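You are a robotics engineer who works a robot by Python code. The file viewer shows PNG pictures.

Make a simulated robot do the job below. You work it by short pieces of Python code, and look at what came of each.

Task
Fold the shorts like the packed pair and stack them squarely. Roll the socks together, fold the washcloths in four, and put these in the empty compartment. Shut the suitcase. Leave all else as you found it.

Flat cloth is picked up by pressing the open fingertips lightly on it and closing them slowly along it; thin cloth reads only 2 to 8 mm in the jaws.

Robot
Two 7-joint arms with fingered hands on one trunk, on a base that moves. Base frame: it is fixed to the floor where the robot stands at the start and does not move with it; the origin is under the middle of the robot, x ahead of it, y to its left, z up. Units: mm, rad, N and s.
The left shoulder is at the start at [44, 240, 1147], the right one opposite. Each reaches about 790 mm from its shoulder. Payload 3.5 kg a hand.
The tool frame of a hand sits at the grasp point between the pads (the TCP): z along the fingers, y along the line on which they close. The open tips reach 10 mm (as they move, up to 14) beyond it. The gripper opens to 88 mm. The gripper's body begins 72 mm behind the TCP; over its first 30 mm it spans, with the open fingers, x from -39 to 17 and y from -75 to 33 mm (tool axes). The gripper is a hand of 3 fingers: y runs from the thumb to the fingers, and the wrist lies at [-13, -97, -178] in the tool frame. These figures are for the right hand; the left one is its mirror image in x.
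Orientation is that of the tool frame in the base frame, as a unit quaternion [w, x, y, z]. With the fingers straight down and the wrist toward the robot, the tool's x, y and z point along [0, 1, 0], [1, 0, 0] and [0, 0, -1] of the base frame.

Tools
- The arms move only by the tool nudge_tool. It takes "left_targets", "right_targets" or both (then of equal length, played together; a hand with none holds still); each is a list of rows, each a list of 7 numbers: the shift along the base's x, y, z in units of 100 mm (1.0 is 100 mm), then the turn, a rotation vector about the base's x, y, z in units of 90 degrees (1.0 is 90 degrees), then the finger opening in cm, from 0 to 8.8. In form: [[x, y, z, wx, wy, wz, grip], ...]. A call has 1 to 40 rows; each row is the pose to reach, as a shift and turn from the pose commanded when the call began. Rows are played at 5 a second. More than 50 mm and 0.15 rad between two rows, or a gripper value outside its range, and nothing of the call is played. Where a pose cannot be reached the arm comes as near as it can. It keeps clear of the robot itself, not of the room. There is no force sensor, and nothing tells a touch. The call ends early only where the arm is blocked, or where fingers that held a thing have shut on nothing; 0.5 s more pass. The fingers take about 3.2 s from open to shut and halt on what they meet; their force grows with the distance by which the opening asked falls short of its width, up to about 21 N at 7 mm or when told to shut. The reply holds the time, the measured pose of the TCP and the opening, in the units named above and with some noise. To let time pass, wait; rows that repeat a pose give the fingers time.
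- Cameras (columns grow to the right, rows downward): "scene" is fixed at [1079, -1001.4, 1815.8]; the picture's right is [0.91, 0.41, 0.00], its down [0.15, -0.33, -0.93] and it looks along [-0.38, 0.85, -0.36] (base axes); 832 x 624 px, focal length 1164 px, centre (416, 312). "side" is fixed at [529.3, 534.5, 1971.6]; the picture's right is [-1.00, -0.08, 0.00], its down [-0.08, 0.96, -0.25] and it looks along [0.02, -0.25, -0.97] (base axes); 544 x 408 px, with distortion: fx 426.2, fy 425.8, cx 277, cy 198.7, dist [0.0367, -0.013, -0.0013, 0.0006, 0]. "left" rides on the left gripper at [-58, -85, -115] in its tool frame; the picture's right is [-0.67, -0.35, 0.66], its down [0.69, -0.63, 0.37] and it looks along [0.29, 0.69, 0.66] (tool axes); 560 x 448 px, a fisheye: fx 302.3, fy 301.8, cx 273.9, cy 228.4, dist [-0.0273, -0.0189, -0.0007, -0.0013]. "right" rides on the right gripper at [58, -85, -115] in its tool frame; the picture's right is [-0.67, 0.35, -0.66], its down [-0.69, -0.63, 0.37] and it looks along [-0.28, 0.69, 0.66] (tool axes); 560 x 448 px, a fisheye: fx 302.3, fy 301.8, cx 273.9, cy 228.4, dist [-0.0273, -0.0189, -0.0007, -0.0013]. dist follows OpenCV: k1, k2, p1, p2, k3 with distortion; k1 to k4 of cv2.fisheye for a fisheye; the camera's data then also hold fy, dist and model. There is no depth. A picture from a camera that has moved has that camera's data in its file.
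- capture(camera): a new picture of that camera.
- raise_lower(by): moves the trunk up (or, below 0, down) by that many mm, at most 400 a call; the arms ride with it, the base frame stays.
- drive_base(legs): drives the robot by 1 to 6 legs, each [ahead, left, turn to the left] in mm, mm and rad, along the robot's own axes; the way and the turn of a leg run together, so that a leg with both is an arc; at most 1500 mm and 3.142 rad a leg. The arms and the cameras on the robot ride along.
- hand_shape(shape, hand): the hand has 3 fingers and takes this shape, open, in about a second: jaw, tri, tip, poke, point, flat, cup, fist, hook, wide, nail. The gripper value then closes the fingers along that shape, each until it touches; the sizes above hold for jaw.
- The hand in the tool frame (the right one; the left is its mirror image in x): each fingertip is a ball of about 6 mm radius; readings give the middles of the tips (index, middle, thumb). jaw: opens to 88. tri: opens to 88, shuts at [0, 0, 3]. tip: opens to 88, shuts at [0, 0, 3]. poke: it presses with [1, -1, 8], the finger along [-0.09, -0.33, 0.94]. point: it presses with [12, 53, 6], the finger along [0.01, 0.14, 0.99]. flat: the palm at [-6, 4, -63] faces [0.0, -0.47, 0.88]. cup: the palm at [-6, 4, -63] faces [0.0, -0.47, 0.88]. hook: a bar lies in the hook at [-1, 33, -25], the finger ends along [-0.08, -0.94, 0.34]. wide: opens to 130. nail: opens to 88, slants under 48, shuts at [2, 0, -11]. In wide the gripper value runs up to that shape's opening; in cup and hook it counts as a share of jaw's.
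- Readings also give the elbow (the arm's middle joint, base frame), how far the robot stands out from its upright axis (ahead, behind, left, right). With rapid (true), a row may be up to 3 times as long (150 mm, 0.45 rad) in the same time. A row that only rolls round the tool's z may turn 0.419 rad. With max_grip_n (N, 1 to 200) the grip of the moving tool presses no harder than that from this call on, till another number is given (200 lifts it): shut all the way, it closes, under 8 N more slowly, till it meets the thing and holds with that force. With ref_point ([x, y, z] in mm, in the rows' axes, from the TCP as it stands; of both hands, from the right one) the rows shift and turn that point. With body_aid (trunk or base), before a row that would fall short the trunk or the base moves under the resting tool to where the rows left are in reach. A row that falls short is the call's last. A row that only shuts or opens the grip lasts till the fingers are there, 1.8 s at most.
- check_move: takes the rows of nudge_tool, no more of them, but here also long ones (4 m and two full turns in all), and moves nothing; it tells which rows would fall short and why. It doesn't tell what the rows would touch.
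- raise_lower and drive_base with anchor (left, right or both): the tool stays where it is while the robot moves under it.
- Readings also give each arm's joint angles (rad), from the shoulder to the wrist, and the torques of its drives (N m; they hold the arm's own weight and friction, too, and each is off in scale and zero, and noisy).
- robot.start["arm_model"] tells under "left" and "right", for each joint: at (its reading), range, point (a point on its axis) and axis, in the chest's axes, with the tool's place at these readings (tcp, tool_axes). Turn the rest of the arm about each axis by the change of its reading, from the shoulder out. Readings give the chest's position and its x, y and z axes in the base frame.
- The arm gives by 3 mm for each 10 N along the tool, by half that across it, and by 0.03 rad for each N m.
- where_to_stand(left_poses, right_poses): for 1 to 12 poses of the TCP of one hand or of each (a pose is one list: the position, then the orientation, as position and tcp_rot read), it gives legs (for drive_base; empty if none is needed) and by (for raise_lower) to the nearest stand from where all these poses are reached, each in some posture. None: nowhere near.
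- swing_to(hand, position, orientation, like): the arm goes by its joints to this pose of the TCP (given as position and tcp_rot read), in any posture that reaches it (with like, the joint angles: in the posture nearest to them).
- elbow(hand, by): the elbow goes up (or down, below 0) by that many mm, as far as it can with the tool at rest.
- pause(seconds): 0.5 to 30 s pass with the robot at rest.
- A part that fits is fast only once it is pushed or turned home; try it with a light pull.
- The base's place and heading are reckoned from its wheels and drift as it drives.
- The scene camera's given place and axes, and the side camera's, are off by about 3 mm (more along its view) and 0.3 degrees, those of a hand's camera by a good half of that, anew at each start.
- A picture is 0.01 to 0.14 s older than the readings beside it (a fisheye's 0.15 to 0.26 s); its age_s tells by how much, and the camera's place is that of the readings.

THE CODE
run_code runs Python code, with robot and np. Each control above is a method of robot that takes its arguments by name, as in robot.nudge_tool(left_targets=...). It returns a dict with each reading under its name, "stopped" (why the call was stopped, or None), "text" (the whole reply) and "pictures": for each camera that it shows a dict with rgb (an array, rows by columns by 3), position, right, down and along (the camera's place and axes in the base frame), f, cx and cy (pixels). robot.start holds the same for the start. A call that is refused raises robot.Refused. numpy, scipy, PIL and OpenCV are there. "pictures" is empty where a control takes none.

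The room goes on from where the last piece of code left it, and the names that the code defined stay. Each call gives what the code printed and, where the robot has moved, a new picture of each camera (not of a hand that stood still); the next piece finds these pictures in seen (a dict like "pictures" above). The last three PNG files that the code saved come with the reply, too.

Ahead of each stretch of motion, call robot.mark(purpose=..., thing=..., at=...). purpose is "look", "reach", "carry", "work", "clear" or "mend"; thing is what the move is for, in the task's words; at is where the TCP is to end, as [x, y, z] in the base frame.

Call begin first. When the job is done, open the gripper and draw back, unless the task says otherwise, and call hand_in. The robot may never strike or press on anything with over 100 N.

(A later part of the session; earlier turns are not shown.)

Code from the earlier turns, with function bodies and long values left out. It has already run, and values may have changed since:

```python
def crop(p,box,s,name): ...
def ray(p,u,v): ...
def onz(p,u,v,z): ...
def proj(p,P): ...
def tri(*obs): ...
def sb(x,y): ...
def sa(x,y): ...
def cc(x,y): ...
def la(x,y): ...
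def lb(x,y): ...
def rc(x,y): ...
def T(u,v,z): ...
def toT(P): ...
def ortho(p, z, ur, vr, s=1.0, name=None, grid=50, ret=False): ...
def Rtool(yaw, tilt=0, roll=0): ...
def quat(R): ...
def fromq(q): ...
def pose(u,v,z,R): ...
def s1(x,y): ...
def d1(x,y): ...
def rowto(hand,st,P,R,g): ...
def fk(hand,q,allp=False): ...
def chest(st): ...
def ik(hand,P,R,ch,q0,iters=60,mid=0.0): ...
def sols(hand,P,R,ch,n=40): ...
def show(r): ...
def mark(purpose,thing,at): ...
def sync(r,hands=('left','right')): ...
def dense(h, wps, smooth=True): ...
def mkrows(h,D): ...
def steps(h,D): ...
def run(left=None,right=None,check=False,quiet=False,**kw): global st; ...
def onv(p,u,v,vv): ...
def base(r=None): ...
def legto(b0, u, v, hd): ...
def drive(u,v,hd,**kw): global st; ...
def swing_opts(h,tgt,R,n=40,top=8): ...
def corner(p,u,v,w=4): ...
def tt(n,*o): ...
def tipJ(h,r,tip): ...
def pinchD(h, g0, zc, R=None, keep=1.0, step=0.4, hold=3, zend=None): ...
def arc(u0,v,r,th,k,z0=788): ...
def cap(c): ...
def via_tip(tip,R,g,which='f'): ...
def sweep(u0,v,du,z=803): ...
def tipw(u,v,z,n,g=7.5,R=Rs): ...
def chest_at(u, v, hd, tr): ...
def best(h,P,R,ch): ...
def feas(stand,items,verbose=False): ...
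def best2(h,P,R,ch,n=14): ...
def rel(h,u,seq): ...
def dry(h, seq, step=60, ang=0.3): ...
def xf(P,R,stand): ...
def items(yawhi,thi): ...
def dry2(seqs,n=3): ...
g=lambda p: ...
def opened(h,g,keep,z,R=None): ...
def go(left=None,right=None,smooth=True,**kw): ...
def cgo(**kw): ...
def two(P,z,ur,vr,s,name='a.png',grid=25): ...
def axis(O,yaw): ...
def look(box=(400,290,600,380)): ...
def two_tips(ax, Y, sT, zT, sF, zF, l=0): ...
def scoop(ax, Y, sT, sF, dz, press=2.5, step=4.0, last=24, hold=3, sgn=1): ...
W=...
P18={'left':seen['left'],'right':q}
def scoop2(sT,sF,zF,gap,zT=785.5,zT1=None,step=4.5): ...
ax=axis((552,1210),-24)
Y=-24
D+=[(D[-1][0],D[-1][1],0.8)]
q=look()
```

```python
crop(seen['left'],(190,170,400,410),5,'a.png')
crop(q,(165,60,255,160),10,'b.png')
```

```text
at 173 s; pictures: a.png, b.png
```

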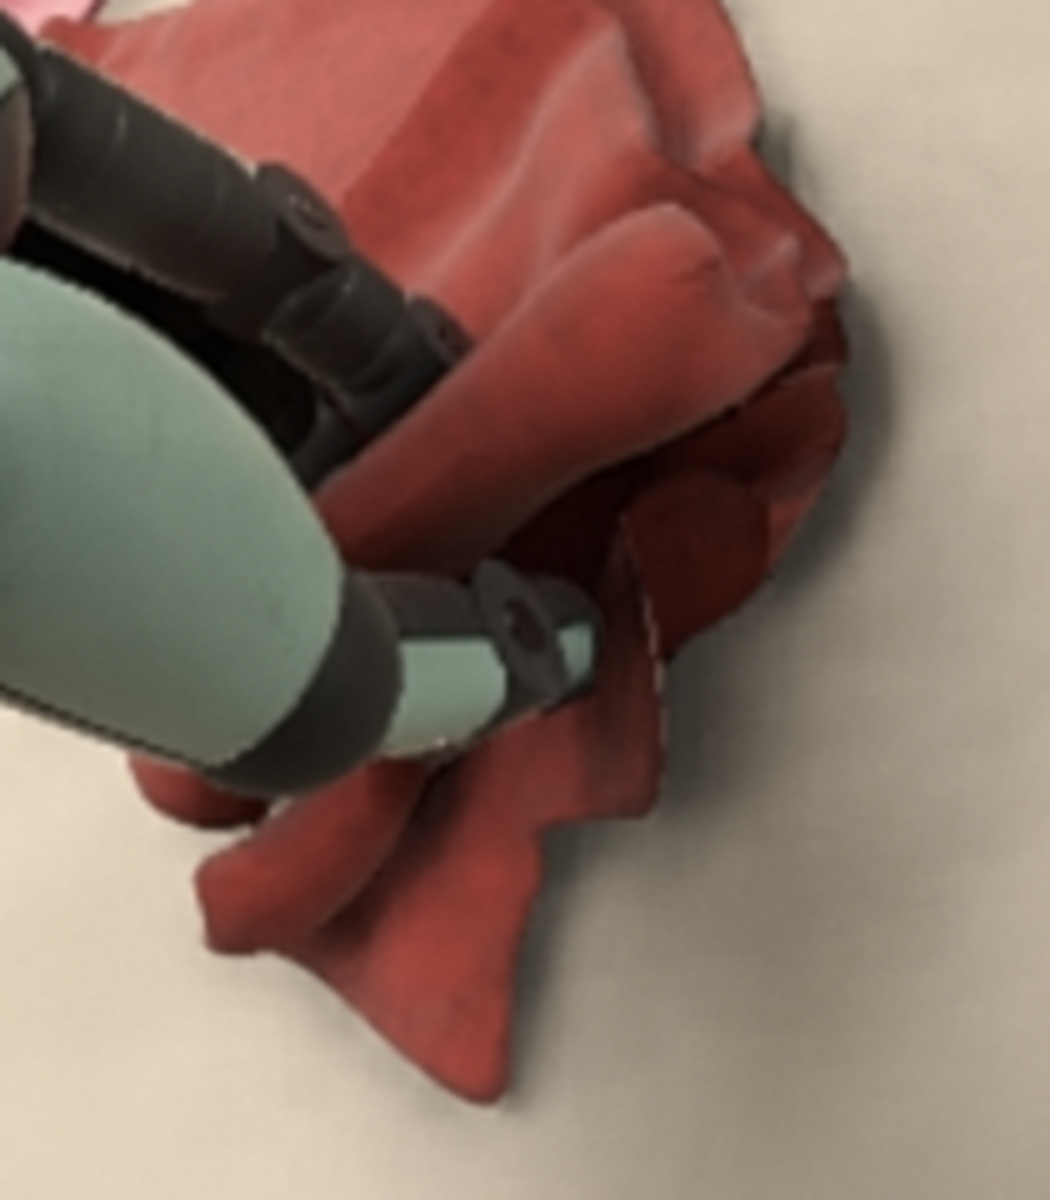

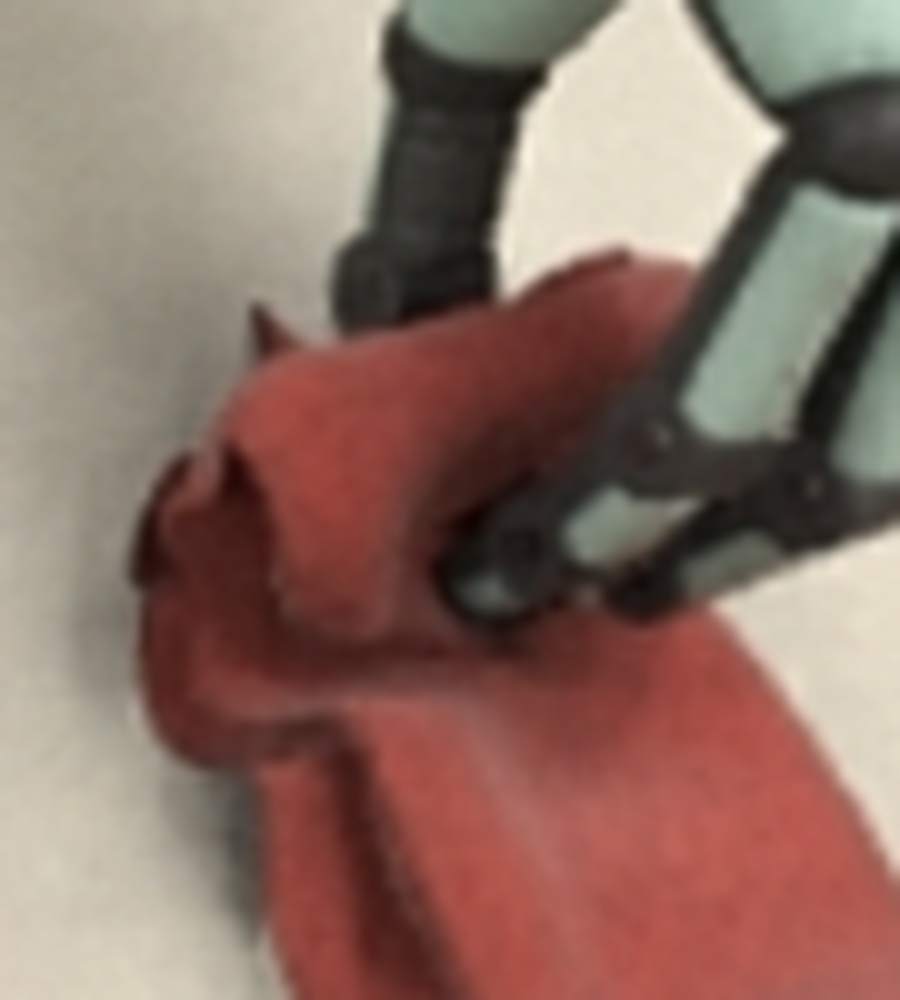

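```python
W=[(ax(38,798),Rtool(Y,8),0,2),(ax(5,822),Rtool(Y,-5),0,4),(ax(22,826),Rtool(Y,-30),0,3),(ax(52,813),Rtool(Y,-52),0,4)]
cgo(left=W)
q=look()
```

```text
left 13 rows; max step [13.505  0.145]
every row is in reach
left: T[ 599.4 1188.4  813.4] y[ 0.56 -0.25 -0.79] z[-0.72  0.32 -0.61] open 0.0 el[ 462. 1355. 1054.] q[ 1.48  0.73 -1.3   1.17  2.26 -2.01  1.07]
    tips [[-5.4, 0.4, 2.7], [10.7, 3.0, 4.0], [1.2, -12.9, 4.8]] tq [16.36, 4.32, 6.55, 0.52, 0.0, -0.02, 0.13]
right: T[660.  989.3 880.5] y[0.17 0.98 0.  ] z[ 0.  0. -1.] open 38.3 el[ 420.  724. 1032.] q[ 1.43  0.57 -0.92  1.17  2.05 -1.42 -0.31]
    tips [[5.4, 26.1, 3.0], [-9.3, 25.7, 2.8], [0.0, -26.3, 2.6]] tq [21.39, 4.91, 6.67, 0.65, 0.29, 0.32, -0.06]
base [  62. 1052.] hd -4.5 chest [  99. 1047. 1094.] bow 12.2 travel [-175.0, 280.0] t 176.2
left joints allow a turn about the tool's z of: [1.047, -1.047]
at 176 s; pictures: scene, left, side, a.png, b.png
```

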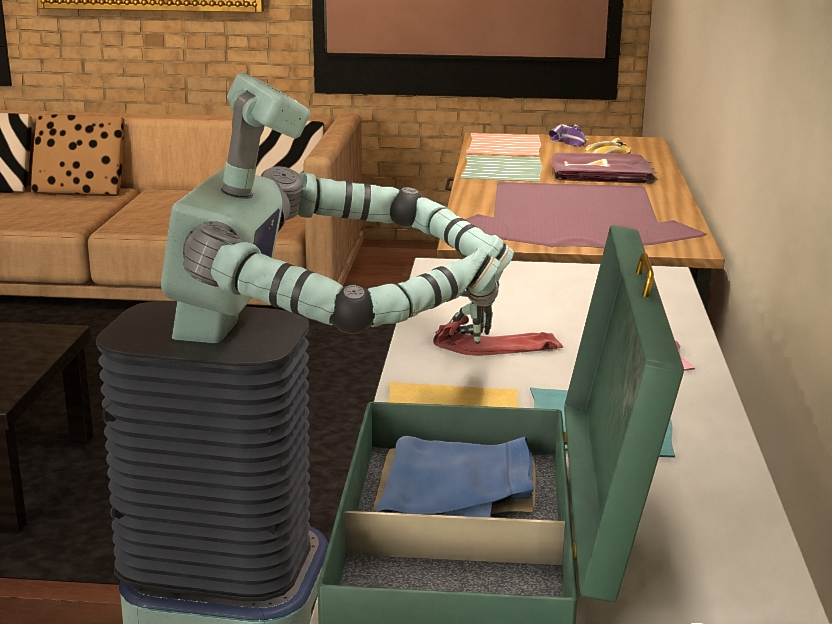

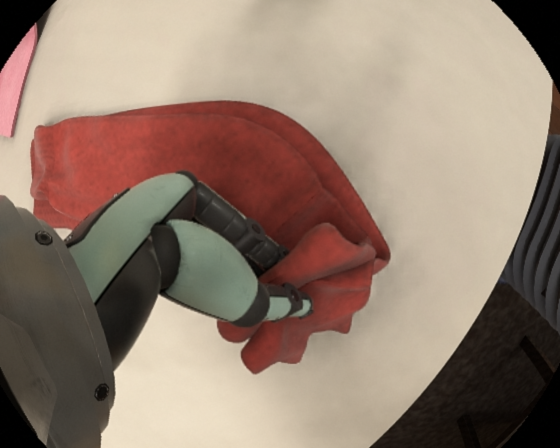

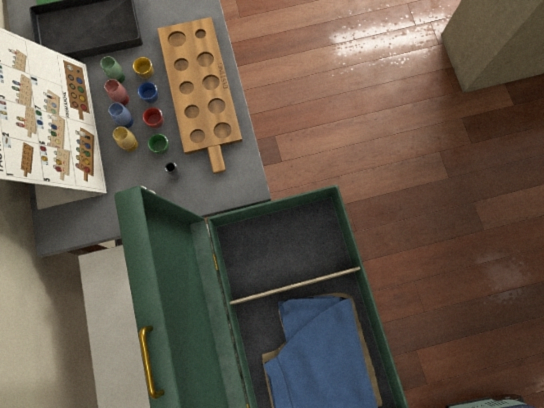

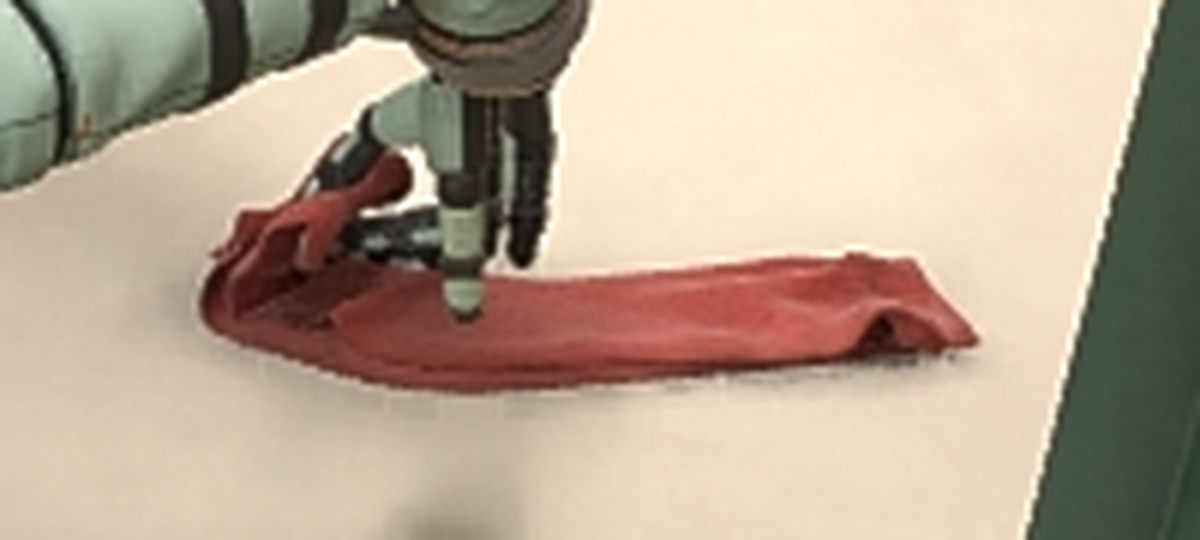

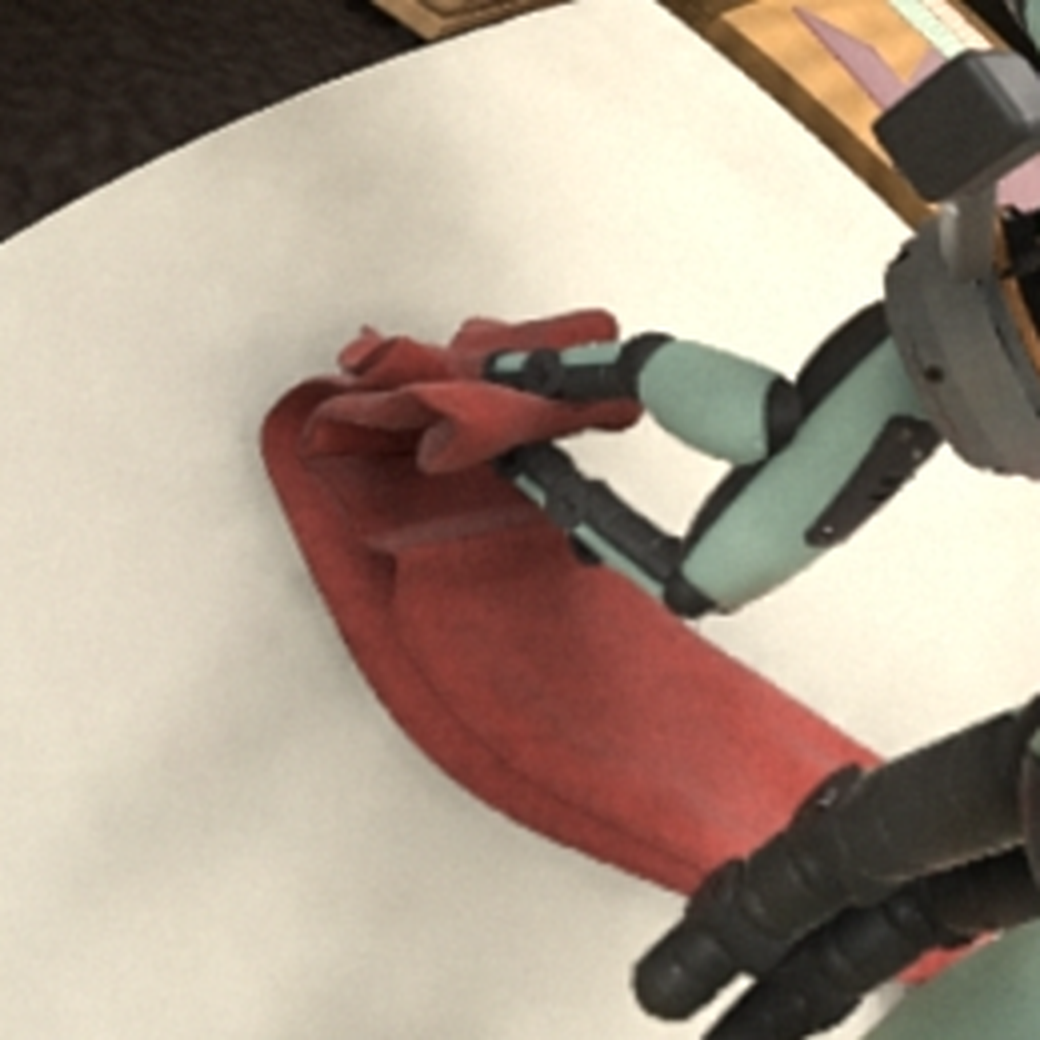

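```python
W=[two_tips(ax,Y,54,816,78,800)+(3,),two_tips(ax,Y,62,803,110,799)+(4,),two_tips(ax,Y,62,850,122,842)+(4,),two_tips(ax,Y,15,858,90,858)+(3,)]
cgo(left=W)
q=look()
P19={'left':cap('left'),'right':q}
two(P19,792,(480,880),(1060,1300),2.5,'c.png')
```

```text
left 14 rows; max step [19.731  0.126]
every row is in reach
left: T[ 599.3 1189.1  861.1] y[ 0.92 -0.4  -0.  ] z[ 0.  0. -1.] open 61.6 el[ 380. 1493. 1053.] q[ 1.16  1.19 -0.99  2.08  1.28 -1.31  1.27]
    tips [[-5.1, 36.8, 3.0], [8.5, 37.0, 3.6], [-0.3, -37.1, 2.1]] tq [11.78, 4.6, 6.81, 0.53, -0.21, 0.03, 0.07]
right: T[660.  989.8 880.3] y[0.17 0.98 0.  ] z[-0.  0. -1.] open 38.3 el[ 420.  724. 1032.] q[ 1.43  0.57 -0.92  1.16  2.05 -1.42 -0.32]
    tips [[5.4, 26.1, 3.0], [-9.3, 25.7, 2.8], [0.0, -26.3, 2.6]] tq [22.42, 4.02, 6.57, 0.63, 0.27, 0.31, -0.02]
base [  62. 1053.] hd -4.5 chest [  98. 1048. 1094.] bow 12.1 travel [-175.0, 280.0] t 179.4
left joints allow a turn about the tool's z of: [2.269, -1.222]
at 179 s; pictures: scene, left, side, a.png, b.png, c.png
```

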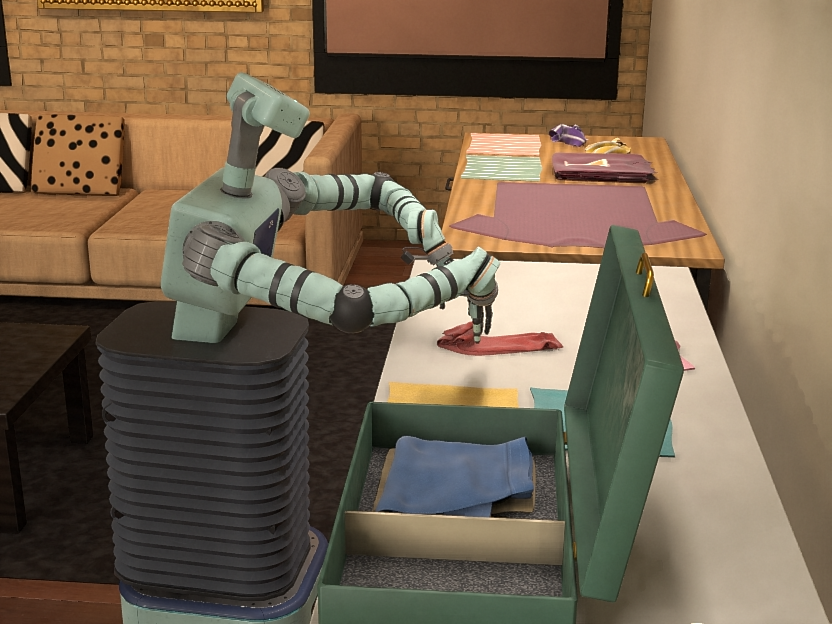

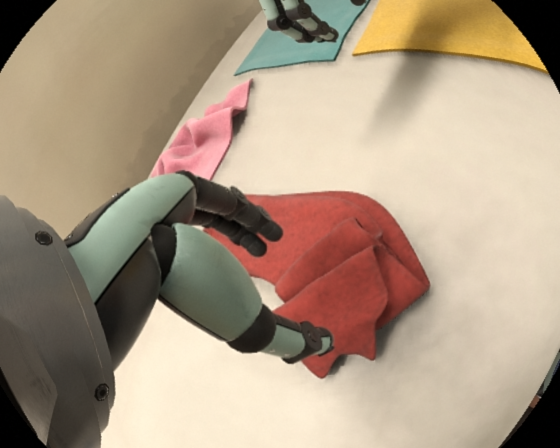

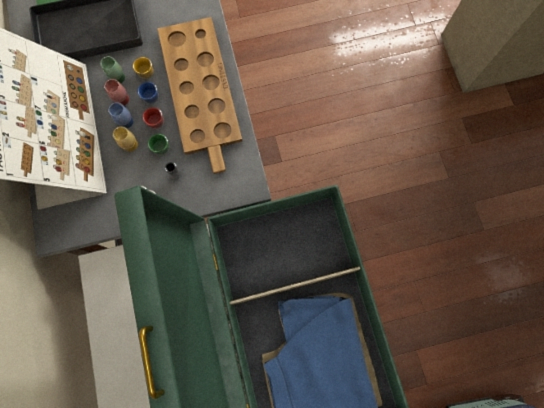

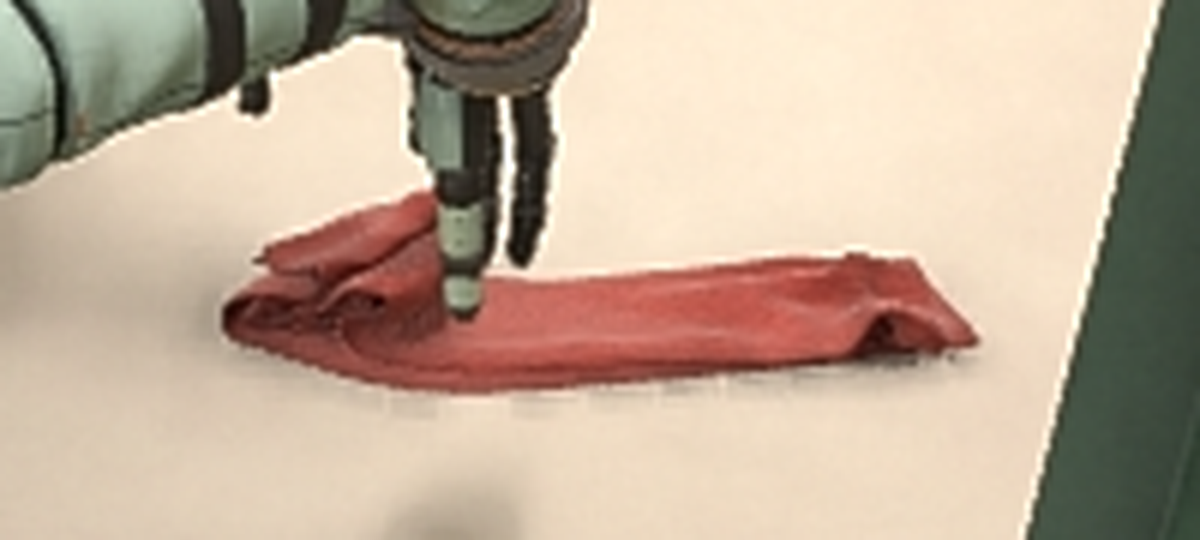

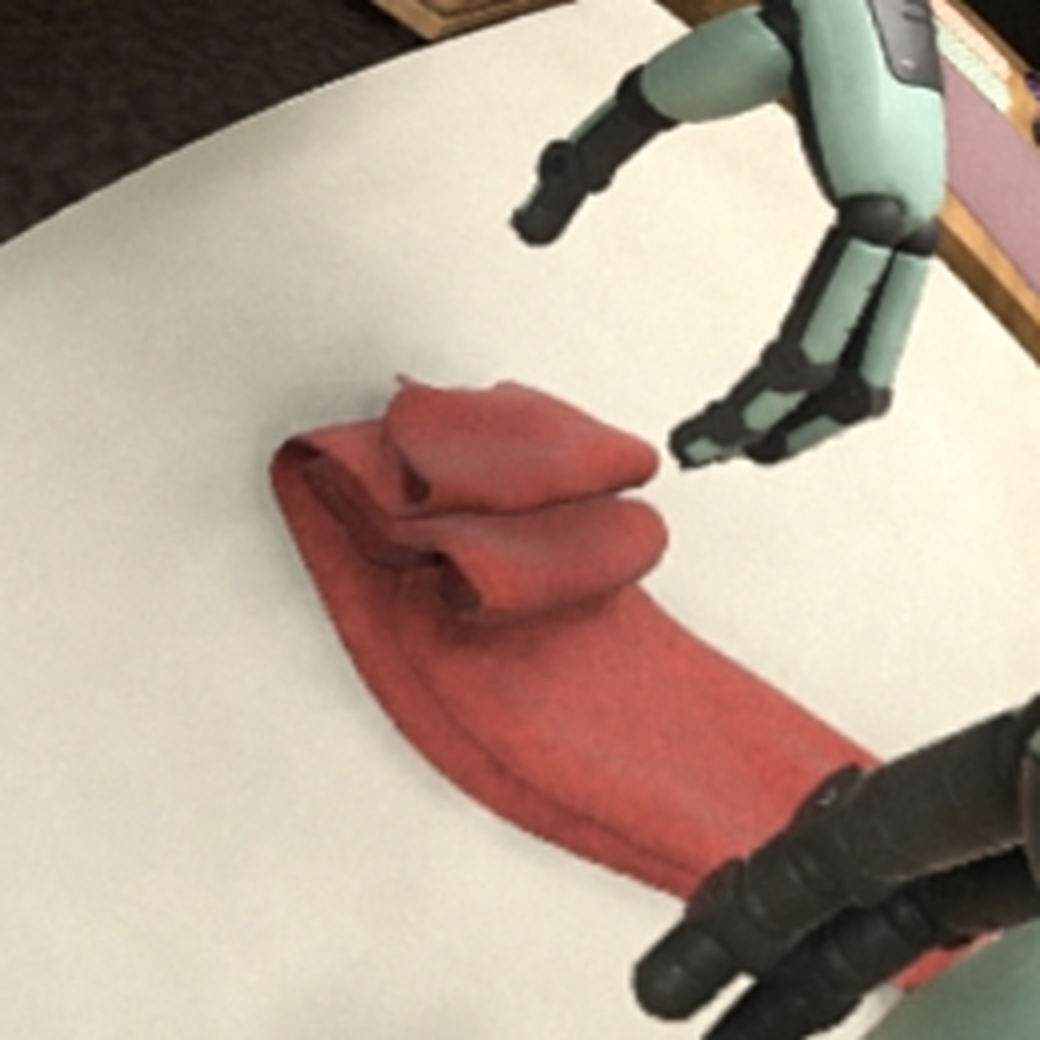

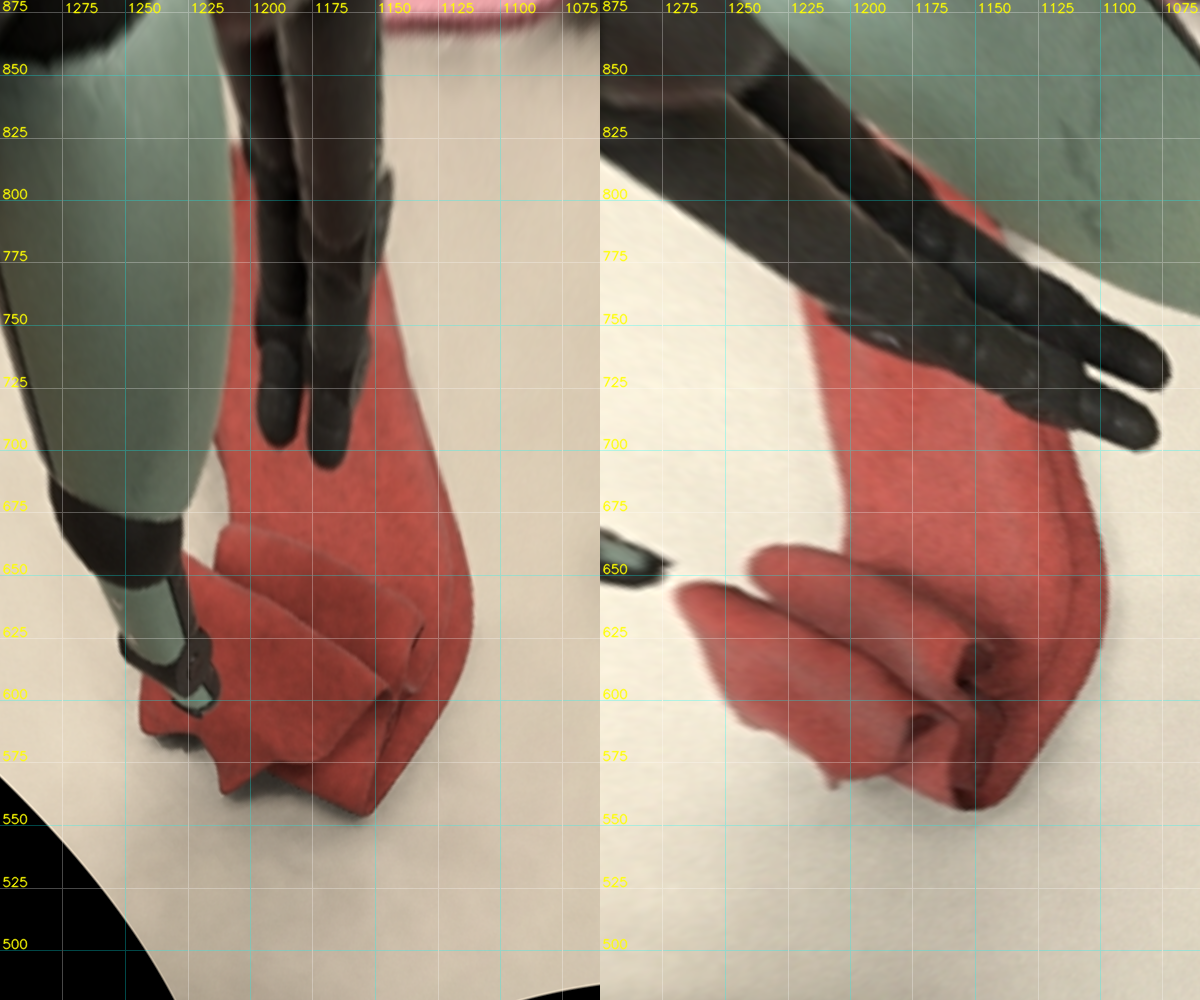

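```python
Lq=P19['left']
def rq(x,y): return (q,100+x/4-.5,y/4-.5)
tt('toe tip',(Lq,374,360),rq(400,374))
tt('toe 2',(Lq,322,378),rq(512,382))
tt('Z right end',(Lq,376,241),rq(420,495))
tt('upper curl right',(Lq,355,219),rq(470,605))
tt('rear fold right',(Lq,429,286),rq(275,460))
crop(Lq,(250,170,450,400),5,'a.png')
crop(cap('scene'),(425,310,495,365),14,'b.png')
```

```text
toe tip [ 563.8 1212.   788.9] [0.7, 0.7] [(374, 360), (199.5, 93.0)]
toe 2 [ 590.2 1244.6  790. ] [1.7, 1.7] [(322, 378), (227.5, 95.0)]
Z right end [ 592.1 1144.2  813. ] [0.0, 0.0] [(376, 241), (204.5, 123.2)]
upper curl right [ 619.1 1134.1  805.3] [0.7, 0.7] [(355, 219), (217.0, 150.8)]
rear fold right [ 556.2 1153.2  785.1] [0.3, 0.3] [(429, 286), (168.2, 114.5)]
at 179 s; pictures: a.png, b.png
```

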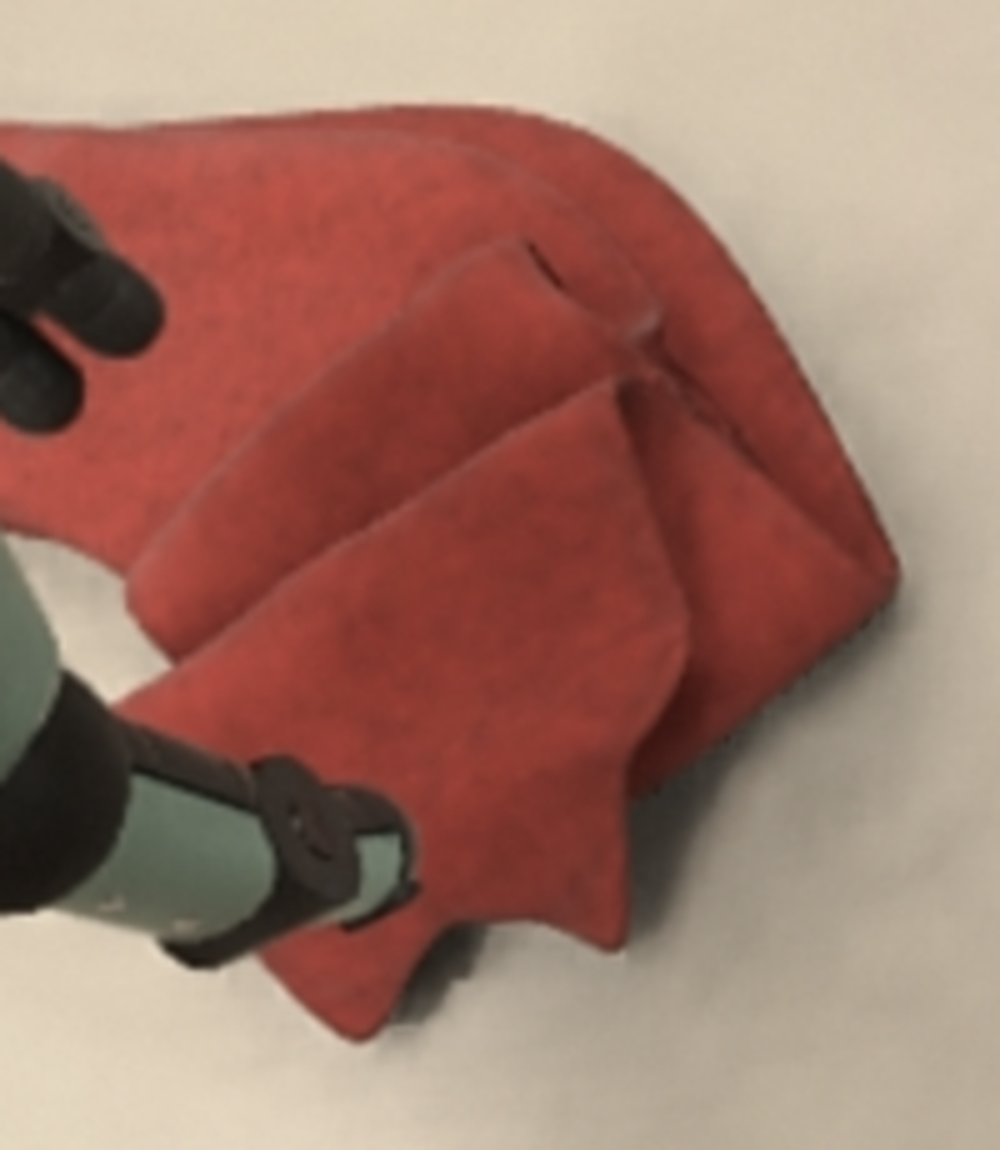

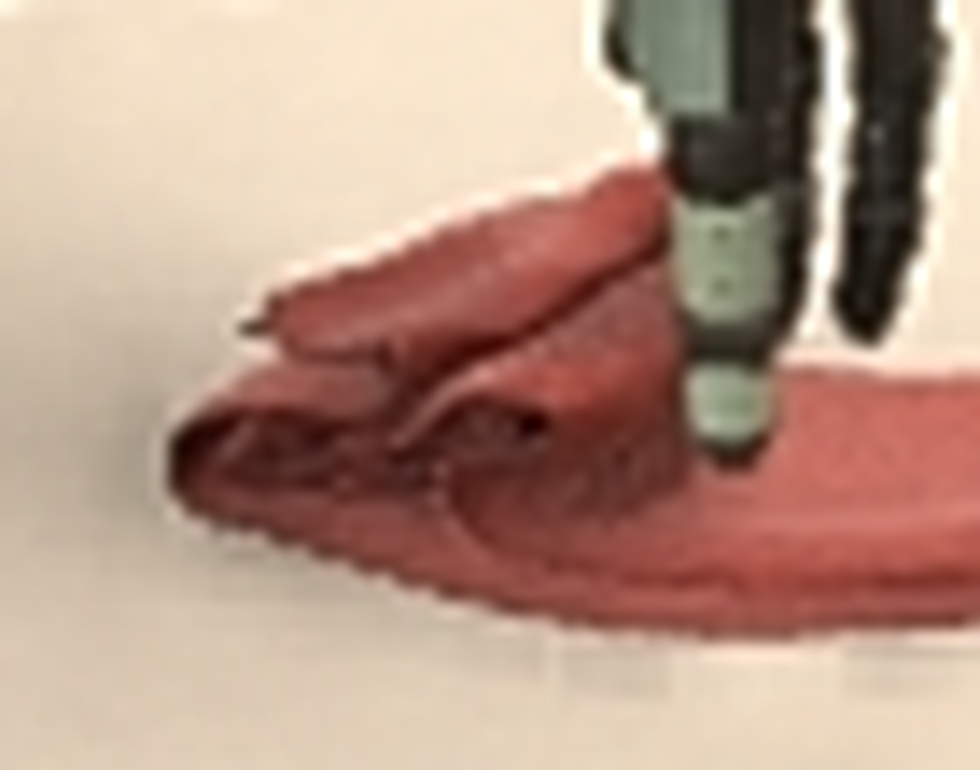

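```python
ax=axis((578,1194),-28);Y=-28
def thumb(s,z,t,g_,l=0):
    R=Rtool(Y,t);return (via_tip(ax(s,z,l),R,g_,'t'),R,g_)
W=[thumb(-36,820,18,7,8)+(5,),thumb(-36,787,26,7,8)+(3,),thumb(-12,788,26,7,8)+(3,),thumb(-4,807,26,7,6)+(3,),thumb(38,817,20,7,3)+(4,),thumb(72,812,12,7,0)+(3,),thumb(100,799,8,7,0)+(3,),thumb(108,850,5,7,0)+(3,),thumb(40,862,3,7,0)+(3,)]
mark('mend','socks',W[-1][0])
cgo(left=W)
q=look()
P19={'left':cap('left'),'right':q}
two(P19,792,(480,880),(1060,1300),2.5,'c.png')
```

```text
left 30 rows; max step [32.863  0.064]
every row is in reach
left: T[ 649.  1156.   866.9] y[ 0.88 -0.47  0.05] z[ 0.05 -0.02 -1.  ] open 69.5 el[ 409. 1463. 1057.] q[ 1.28  1.09 -1.08  1.88  1.27 -1.17  1.11]
    tips [[-4.7, 41.0, 3.4], [9.2, 41.4, 2.6], [-0.1, -40.3, 2.4]] tq [13.28, 5.08, 7.18, 0.45, -0.19, 0.09, 0.07]
right: T[660.1 989.5 880.2] y[0.17 0.98 0.  ] z[-0.  0. -1.] open 38.3 el[ 420.  724. 1032.] q[ 1.43  0.57 -0.92  1.16  2.05 -1.42 -0.31]
    tips [[5.4, 26.1, 3.0], [-9.3, 25.7, 2.8], [0.0, -26.3, 2.6]] tq [22.4, 4.18, 6.49, 0.75, 0.25, 0.33, 0.01]
base [  62. 1052.] hd -4.5 chest [  98. 1048. 1094.] bow 12.2 travel [-175.0, 280.0] t 185.9
left joints allow a turn about the tool's z of: [2.443, -1.396]
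at 186 s; pictures: scene, left, side, a.png, b.png, c.png
```

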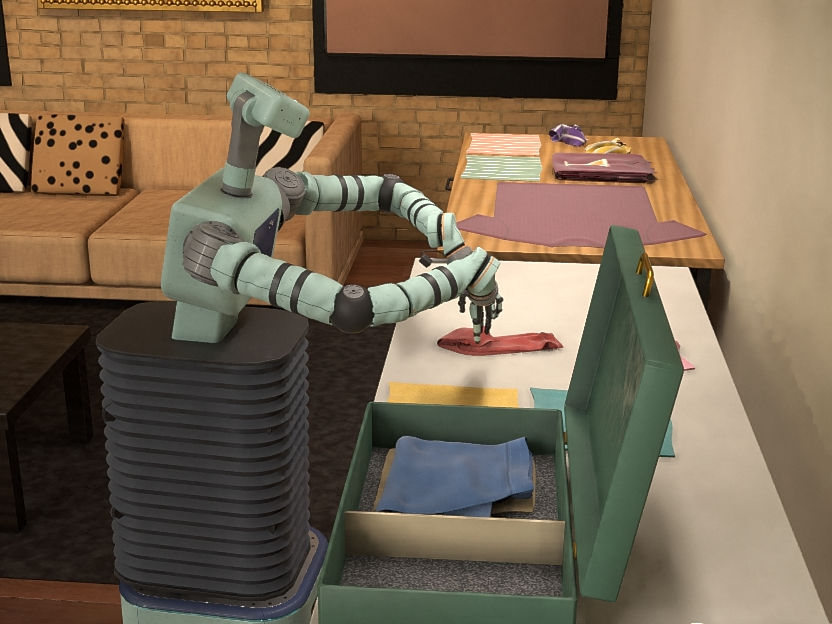

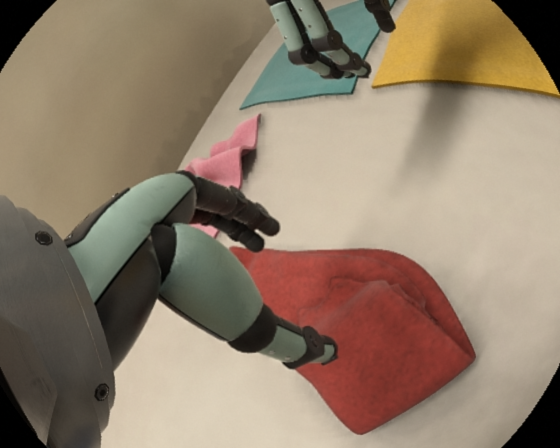

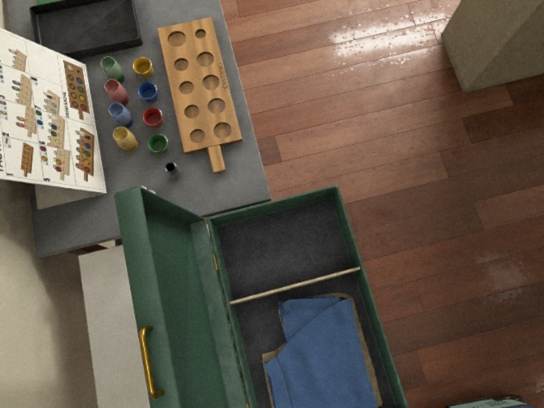

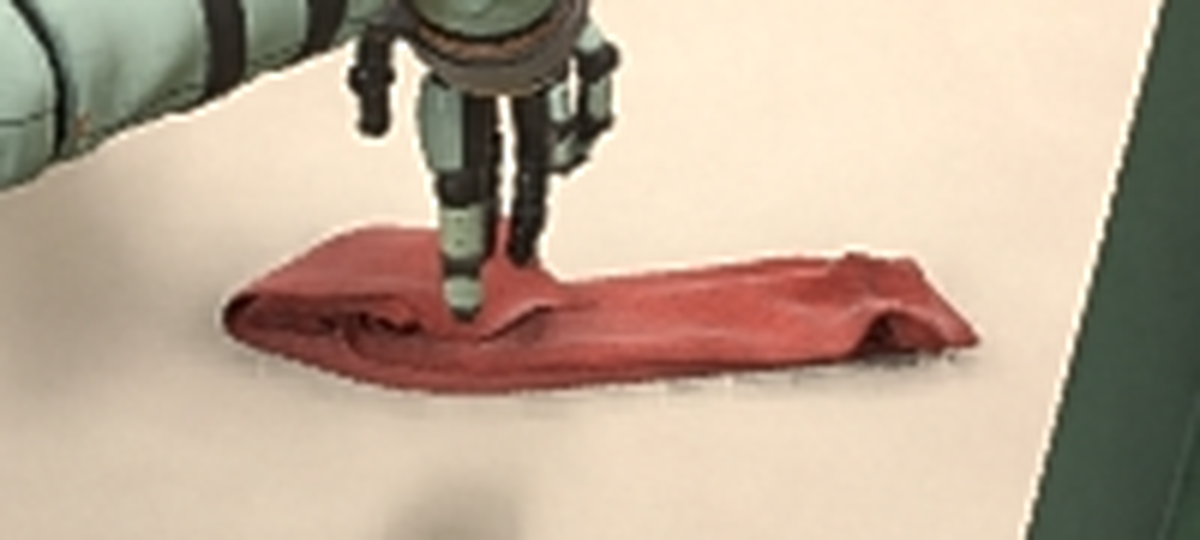

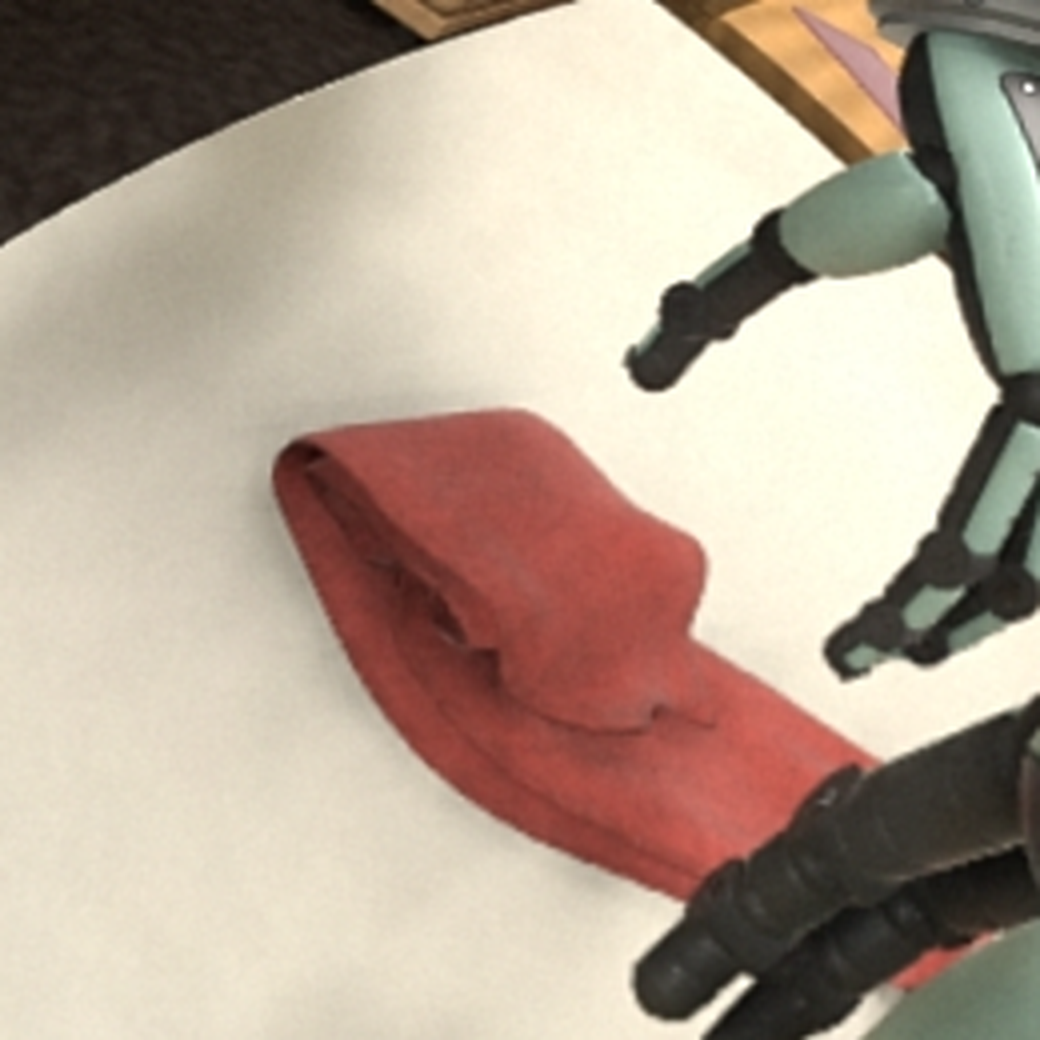

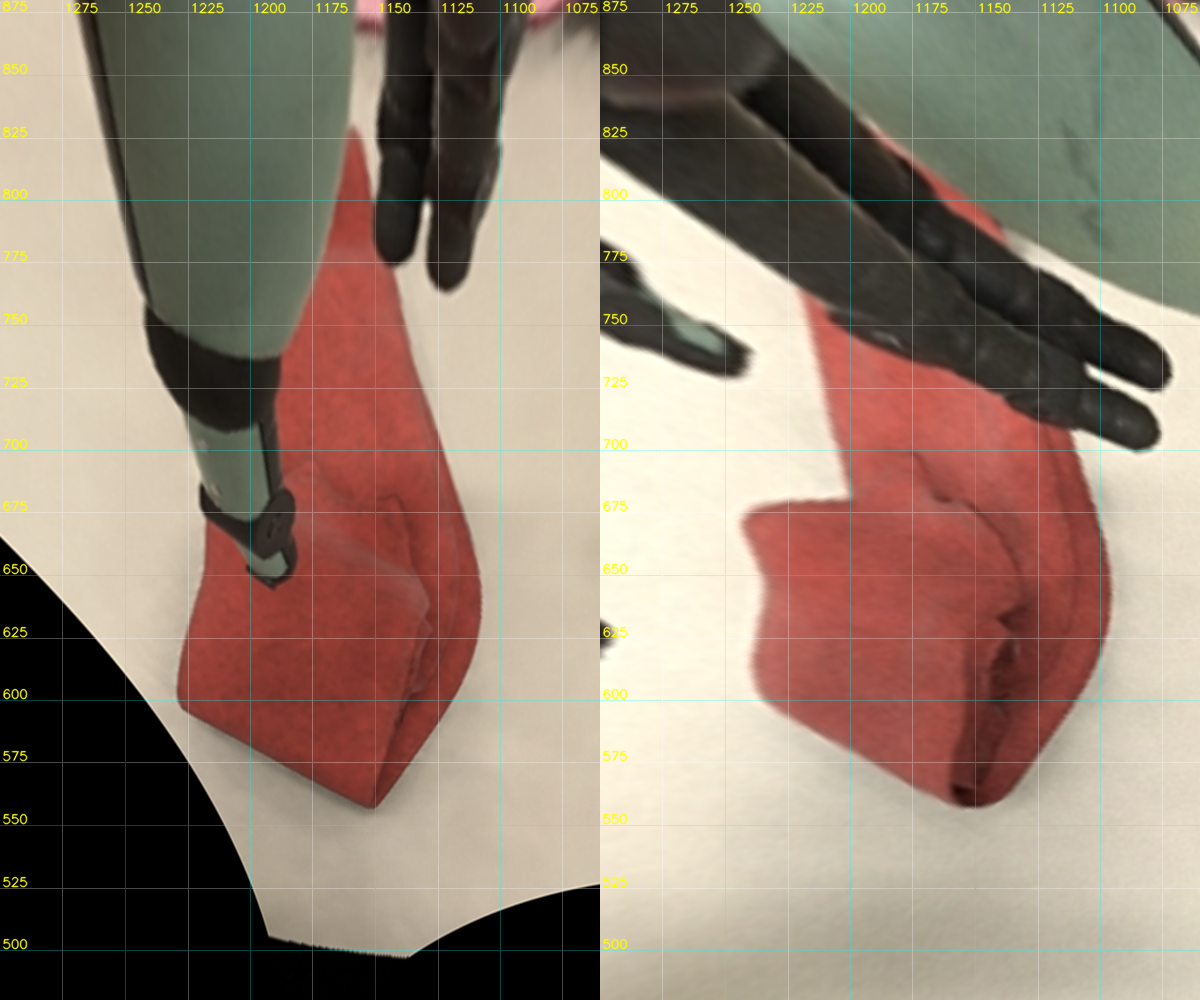

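```python
ax=axis((580,1196),-14);Y=-14
print(ax(30,0),ax(98,0))
mark('mend','socks',ax(85,800))
cgo(left=[two_tips(ax,Y,28,825,100,820)+(3,),two_tips(ax,Y,28,801,100,794)+(3,)])
D=scoop2(28,100,794,12,zT=801,zT1=799);D+=[(D[-1][0],D[-1][1],0.5)]*2
run(D)
q=look()
```

```text
[ 609.109 1188.742    0.   ] [ 675.089 1172.292    0.   ]
left 6 rows; max step [21.542  0.091]
every row is in reach
left: T[ 642.3 1180.3  800.8] y[ 0.97 -0.24 -0.1 ] z[-0.1   0.03 -0.99] open 55.4 el[ 412. 1451. 1034.] q[ 1.24  1.01 -1.16  1.79  1.25 -1.31  1.37]
    tips [[-5.3, 32.4, 4.5], [9.4, 34.0, 2.8], [-0.2, -31.3, 2.7]] tq [12.89, 5.13, 7.23, 1.49, -0.32, 0.01, 0.14]
right: T[660.  989.5 880.4] y[0.17 0.98 0.  ] z[ 0.  0. -1.] open 38.3 el[ 420.  724. 1032.] q[ 1.43  0.57 -0.92  1.17  2.05 -1.42 -0.31]
    tips [[5.4, 26.1, 3.0], [-9.3, 25.7, 2.8], [0.0, -26.3, 2.6]] tq [21.61, 4.19, 6.75, 0.57, 0.28, 0.29, -0.05]
base [  62. 1053.] hd -4.5 chest [  98. 1048. 1094.] bow 12.1 travel [-175.0, 280.0] t 187.5
left joints allow a turn about the tool's z of: [2.269, -1.222]
left: T[ 665.  1174.1  800. ] y[ 0.95 -0.23 -0.2 ] z[-0.19  0.05 -0.98] open 9.4 el[ 430. 1424. 1036.] q[ 1.31  0.93 -1.17  1.59  1.42 -1.35  1.24]
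    tips [[-4.1, 10.5, 2.9], [8.8, 10.6, 1.4], [-1.3, -5.7, 0.7]] tq [14.1, 4.51, 6.67, 0.82, -0.23, 0.03, 0.1]
right: T[659.9 989.6 880.4] y[0.17 0.98 0.  ] z[ 0.  0. -1.] open 38.3 el[ 420.  724. 1032.] q[ 1.43  0.57 -0.92  1.17  2.05 -1.42 -0.31]
    tips [[5.4, 26.1, 3.0], [-9.3, 25.7, 2.8], [0.0, -26.3, 2.6]] tq [21.68, 4.36, 6.54, 0.76, 0.25, 0.29, -0.03]
base [  62. 1053.] hd -4.5 chest [  98. 1048. 1094.] bow 12.1 travel [-175.0, 280.0] t 191.2
left joints allow a turn about the tool's z of: [1.571, -1.92]
at 191 s; pictures: scene, left, side, a.png, b.png
```

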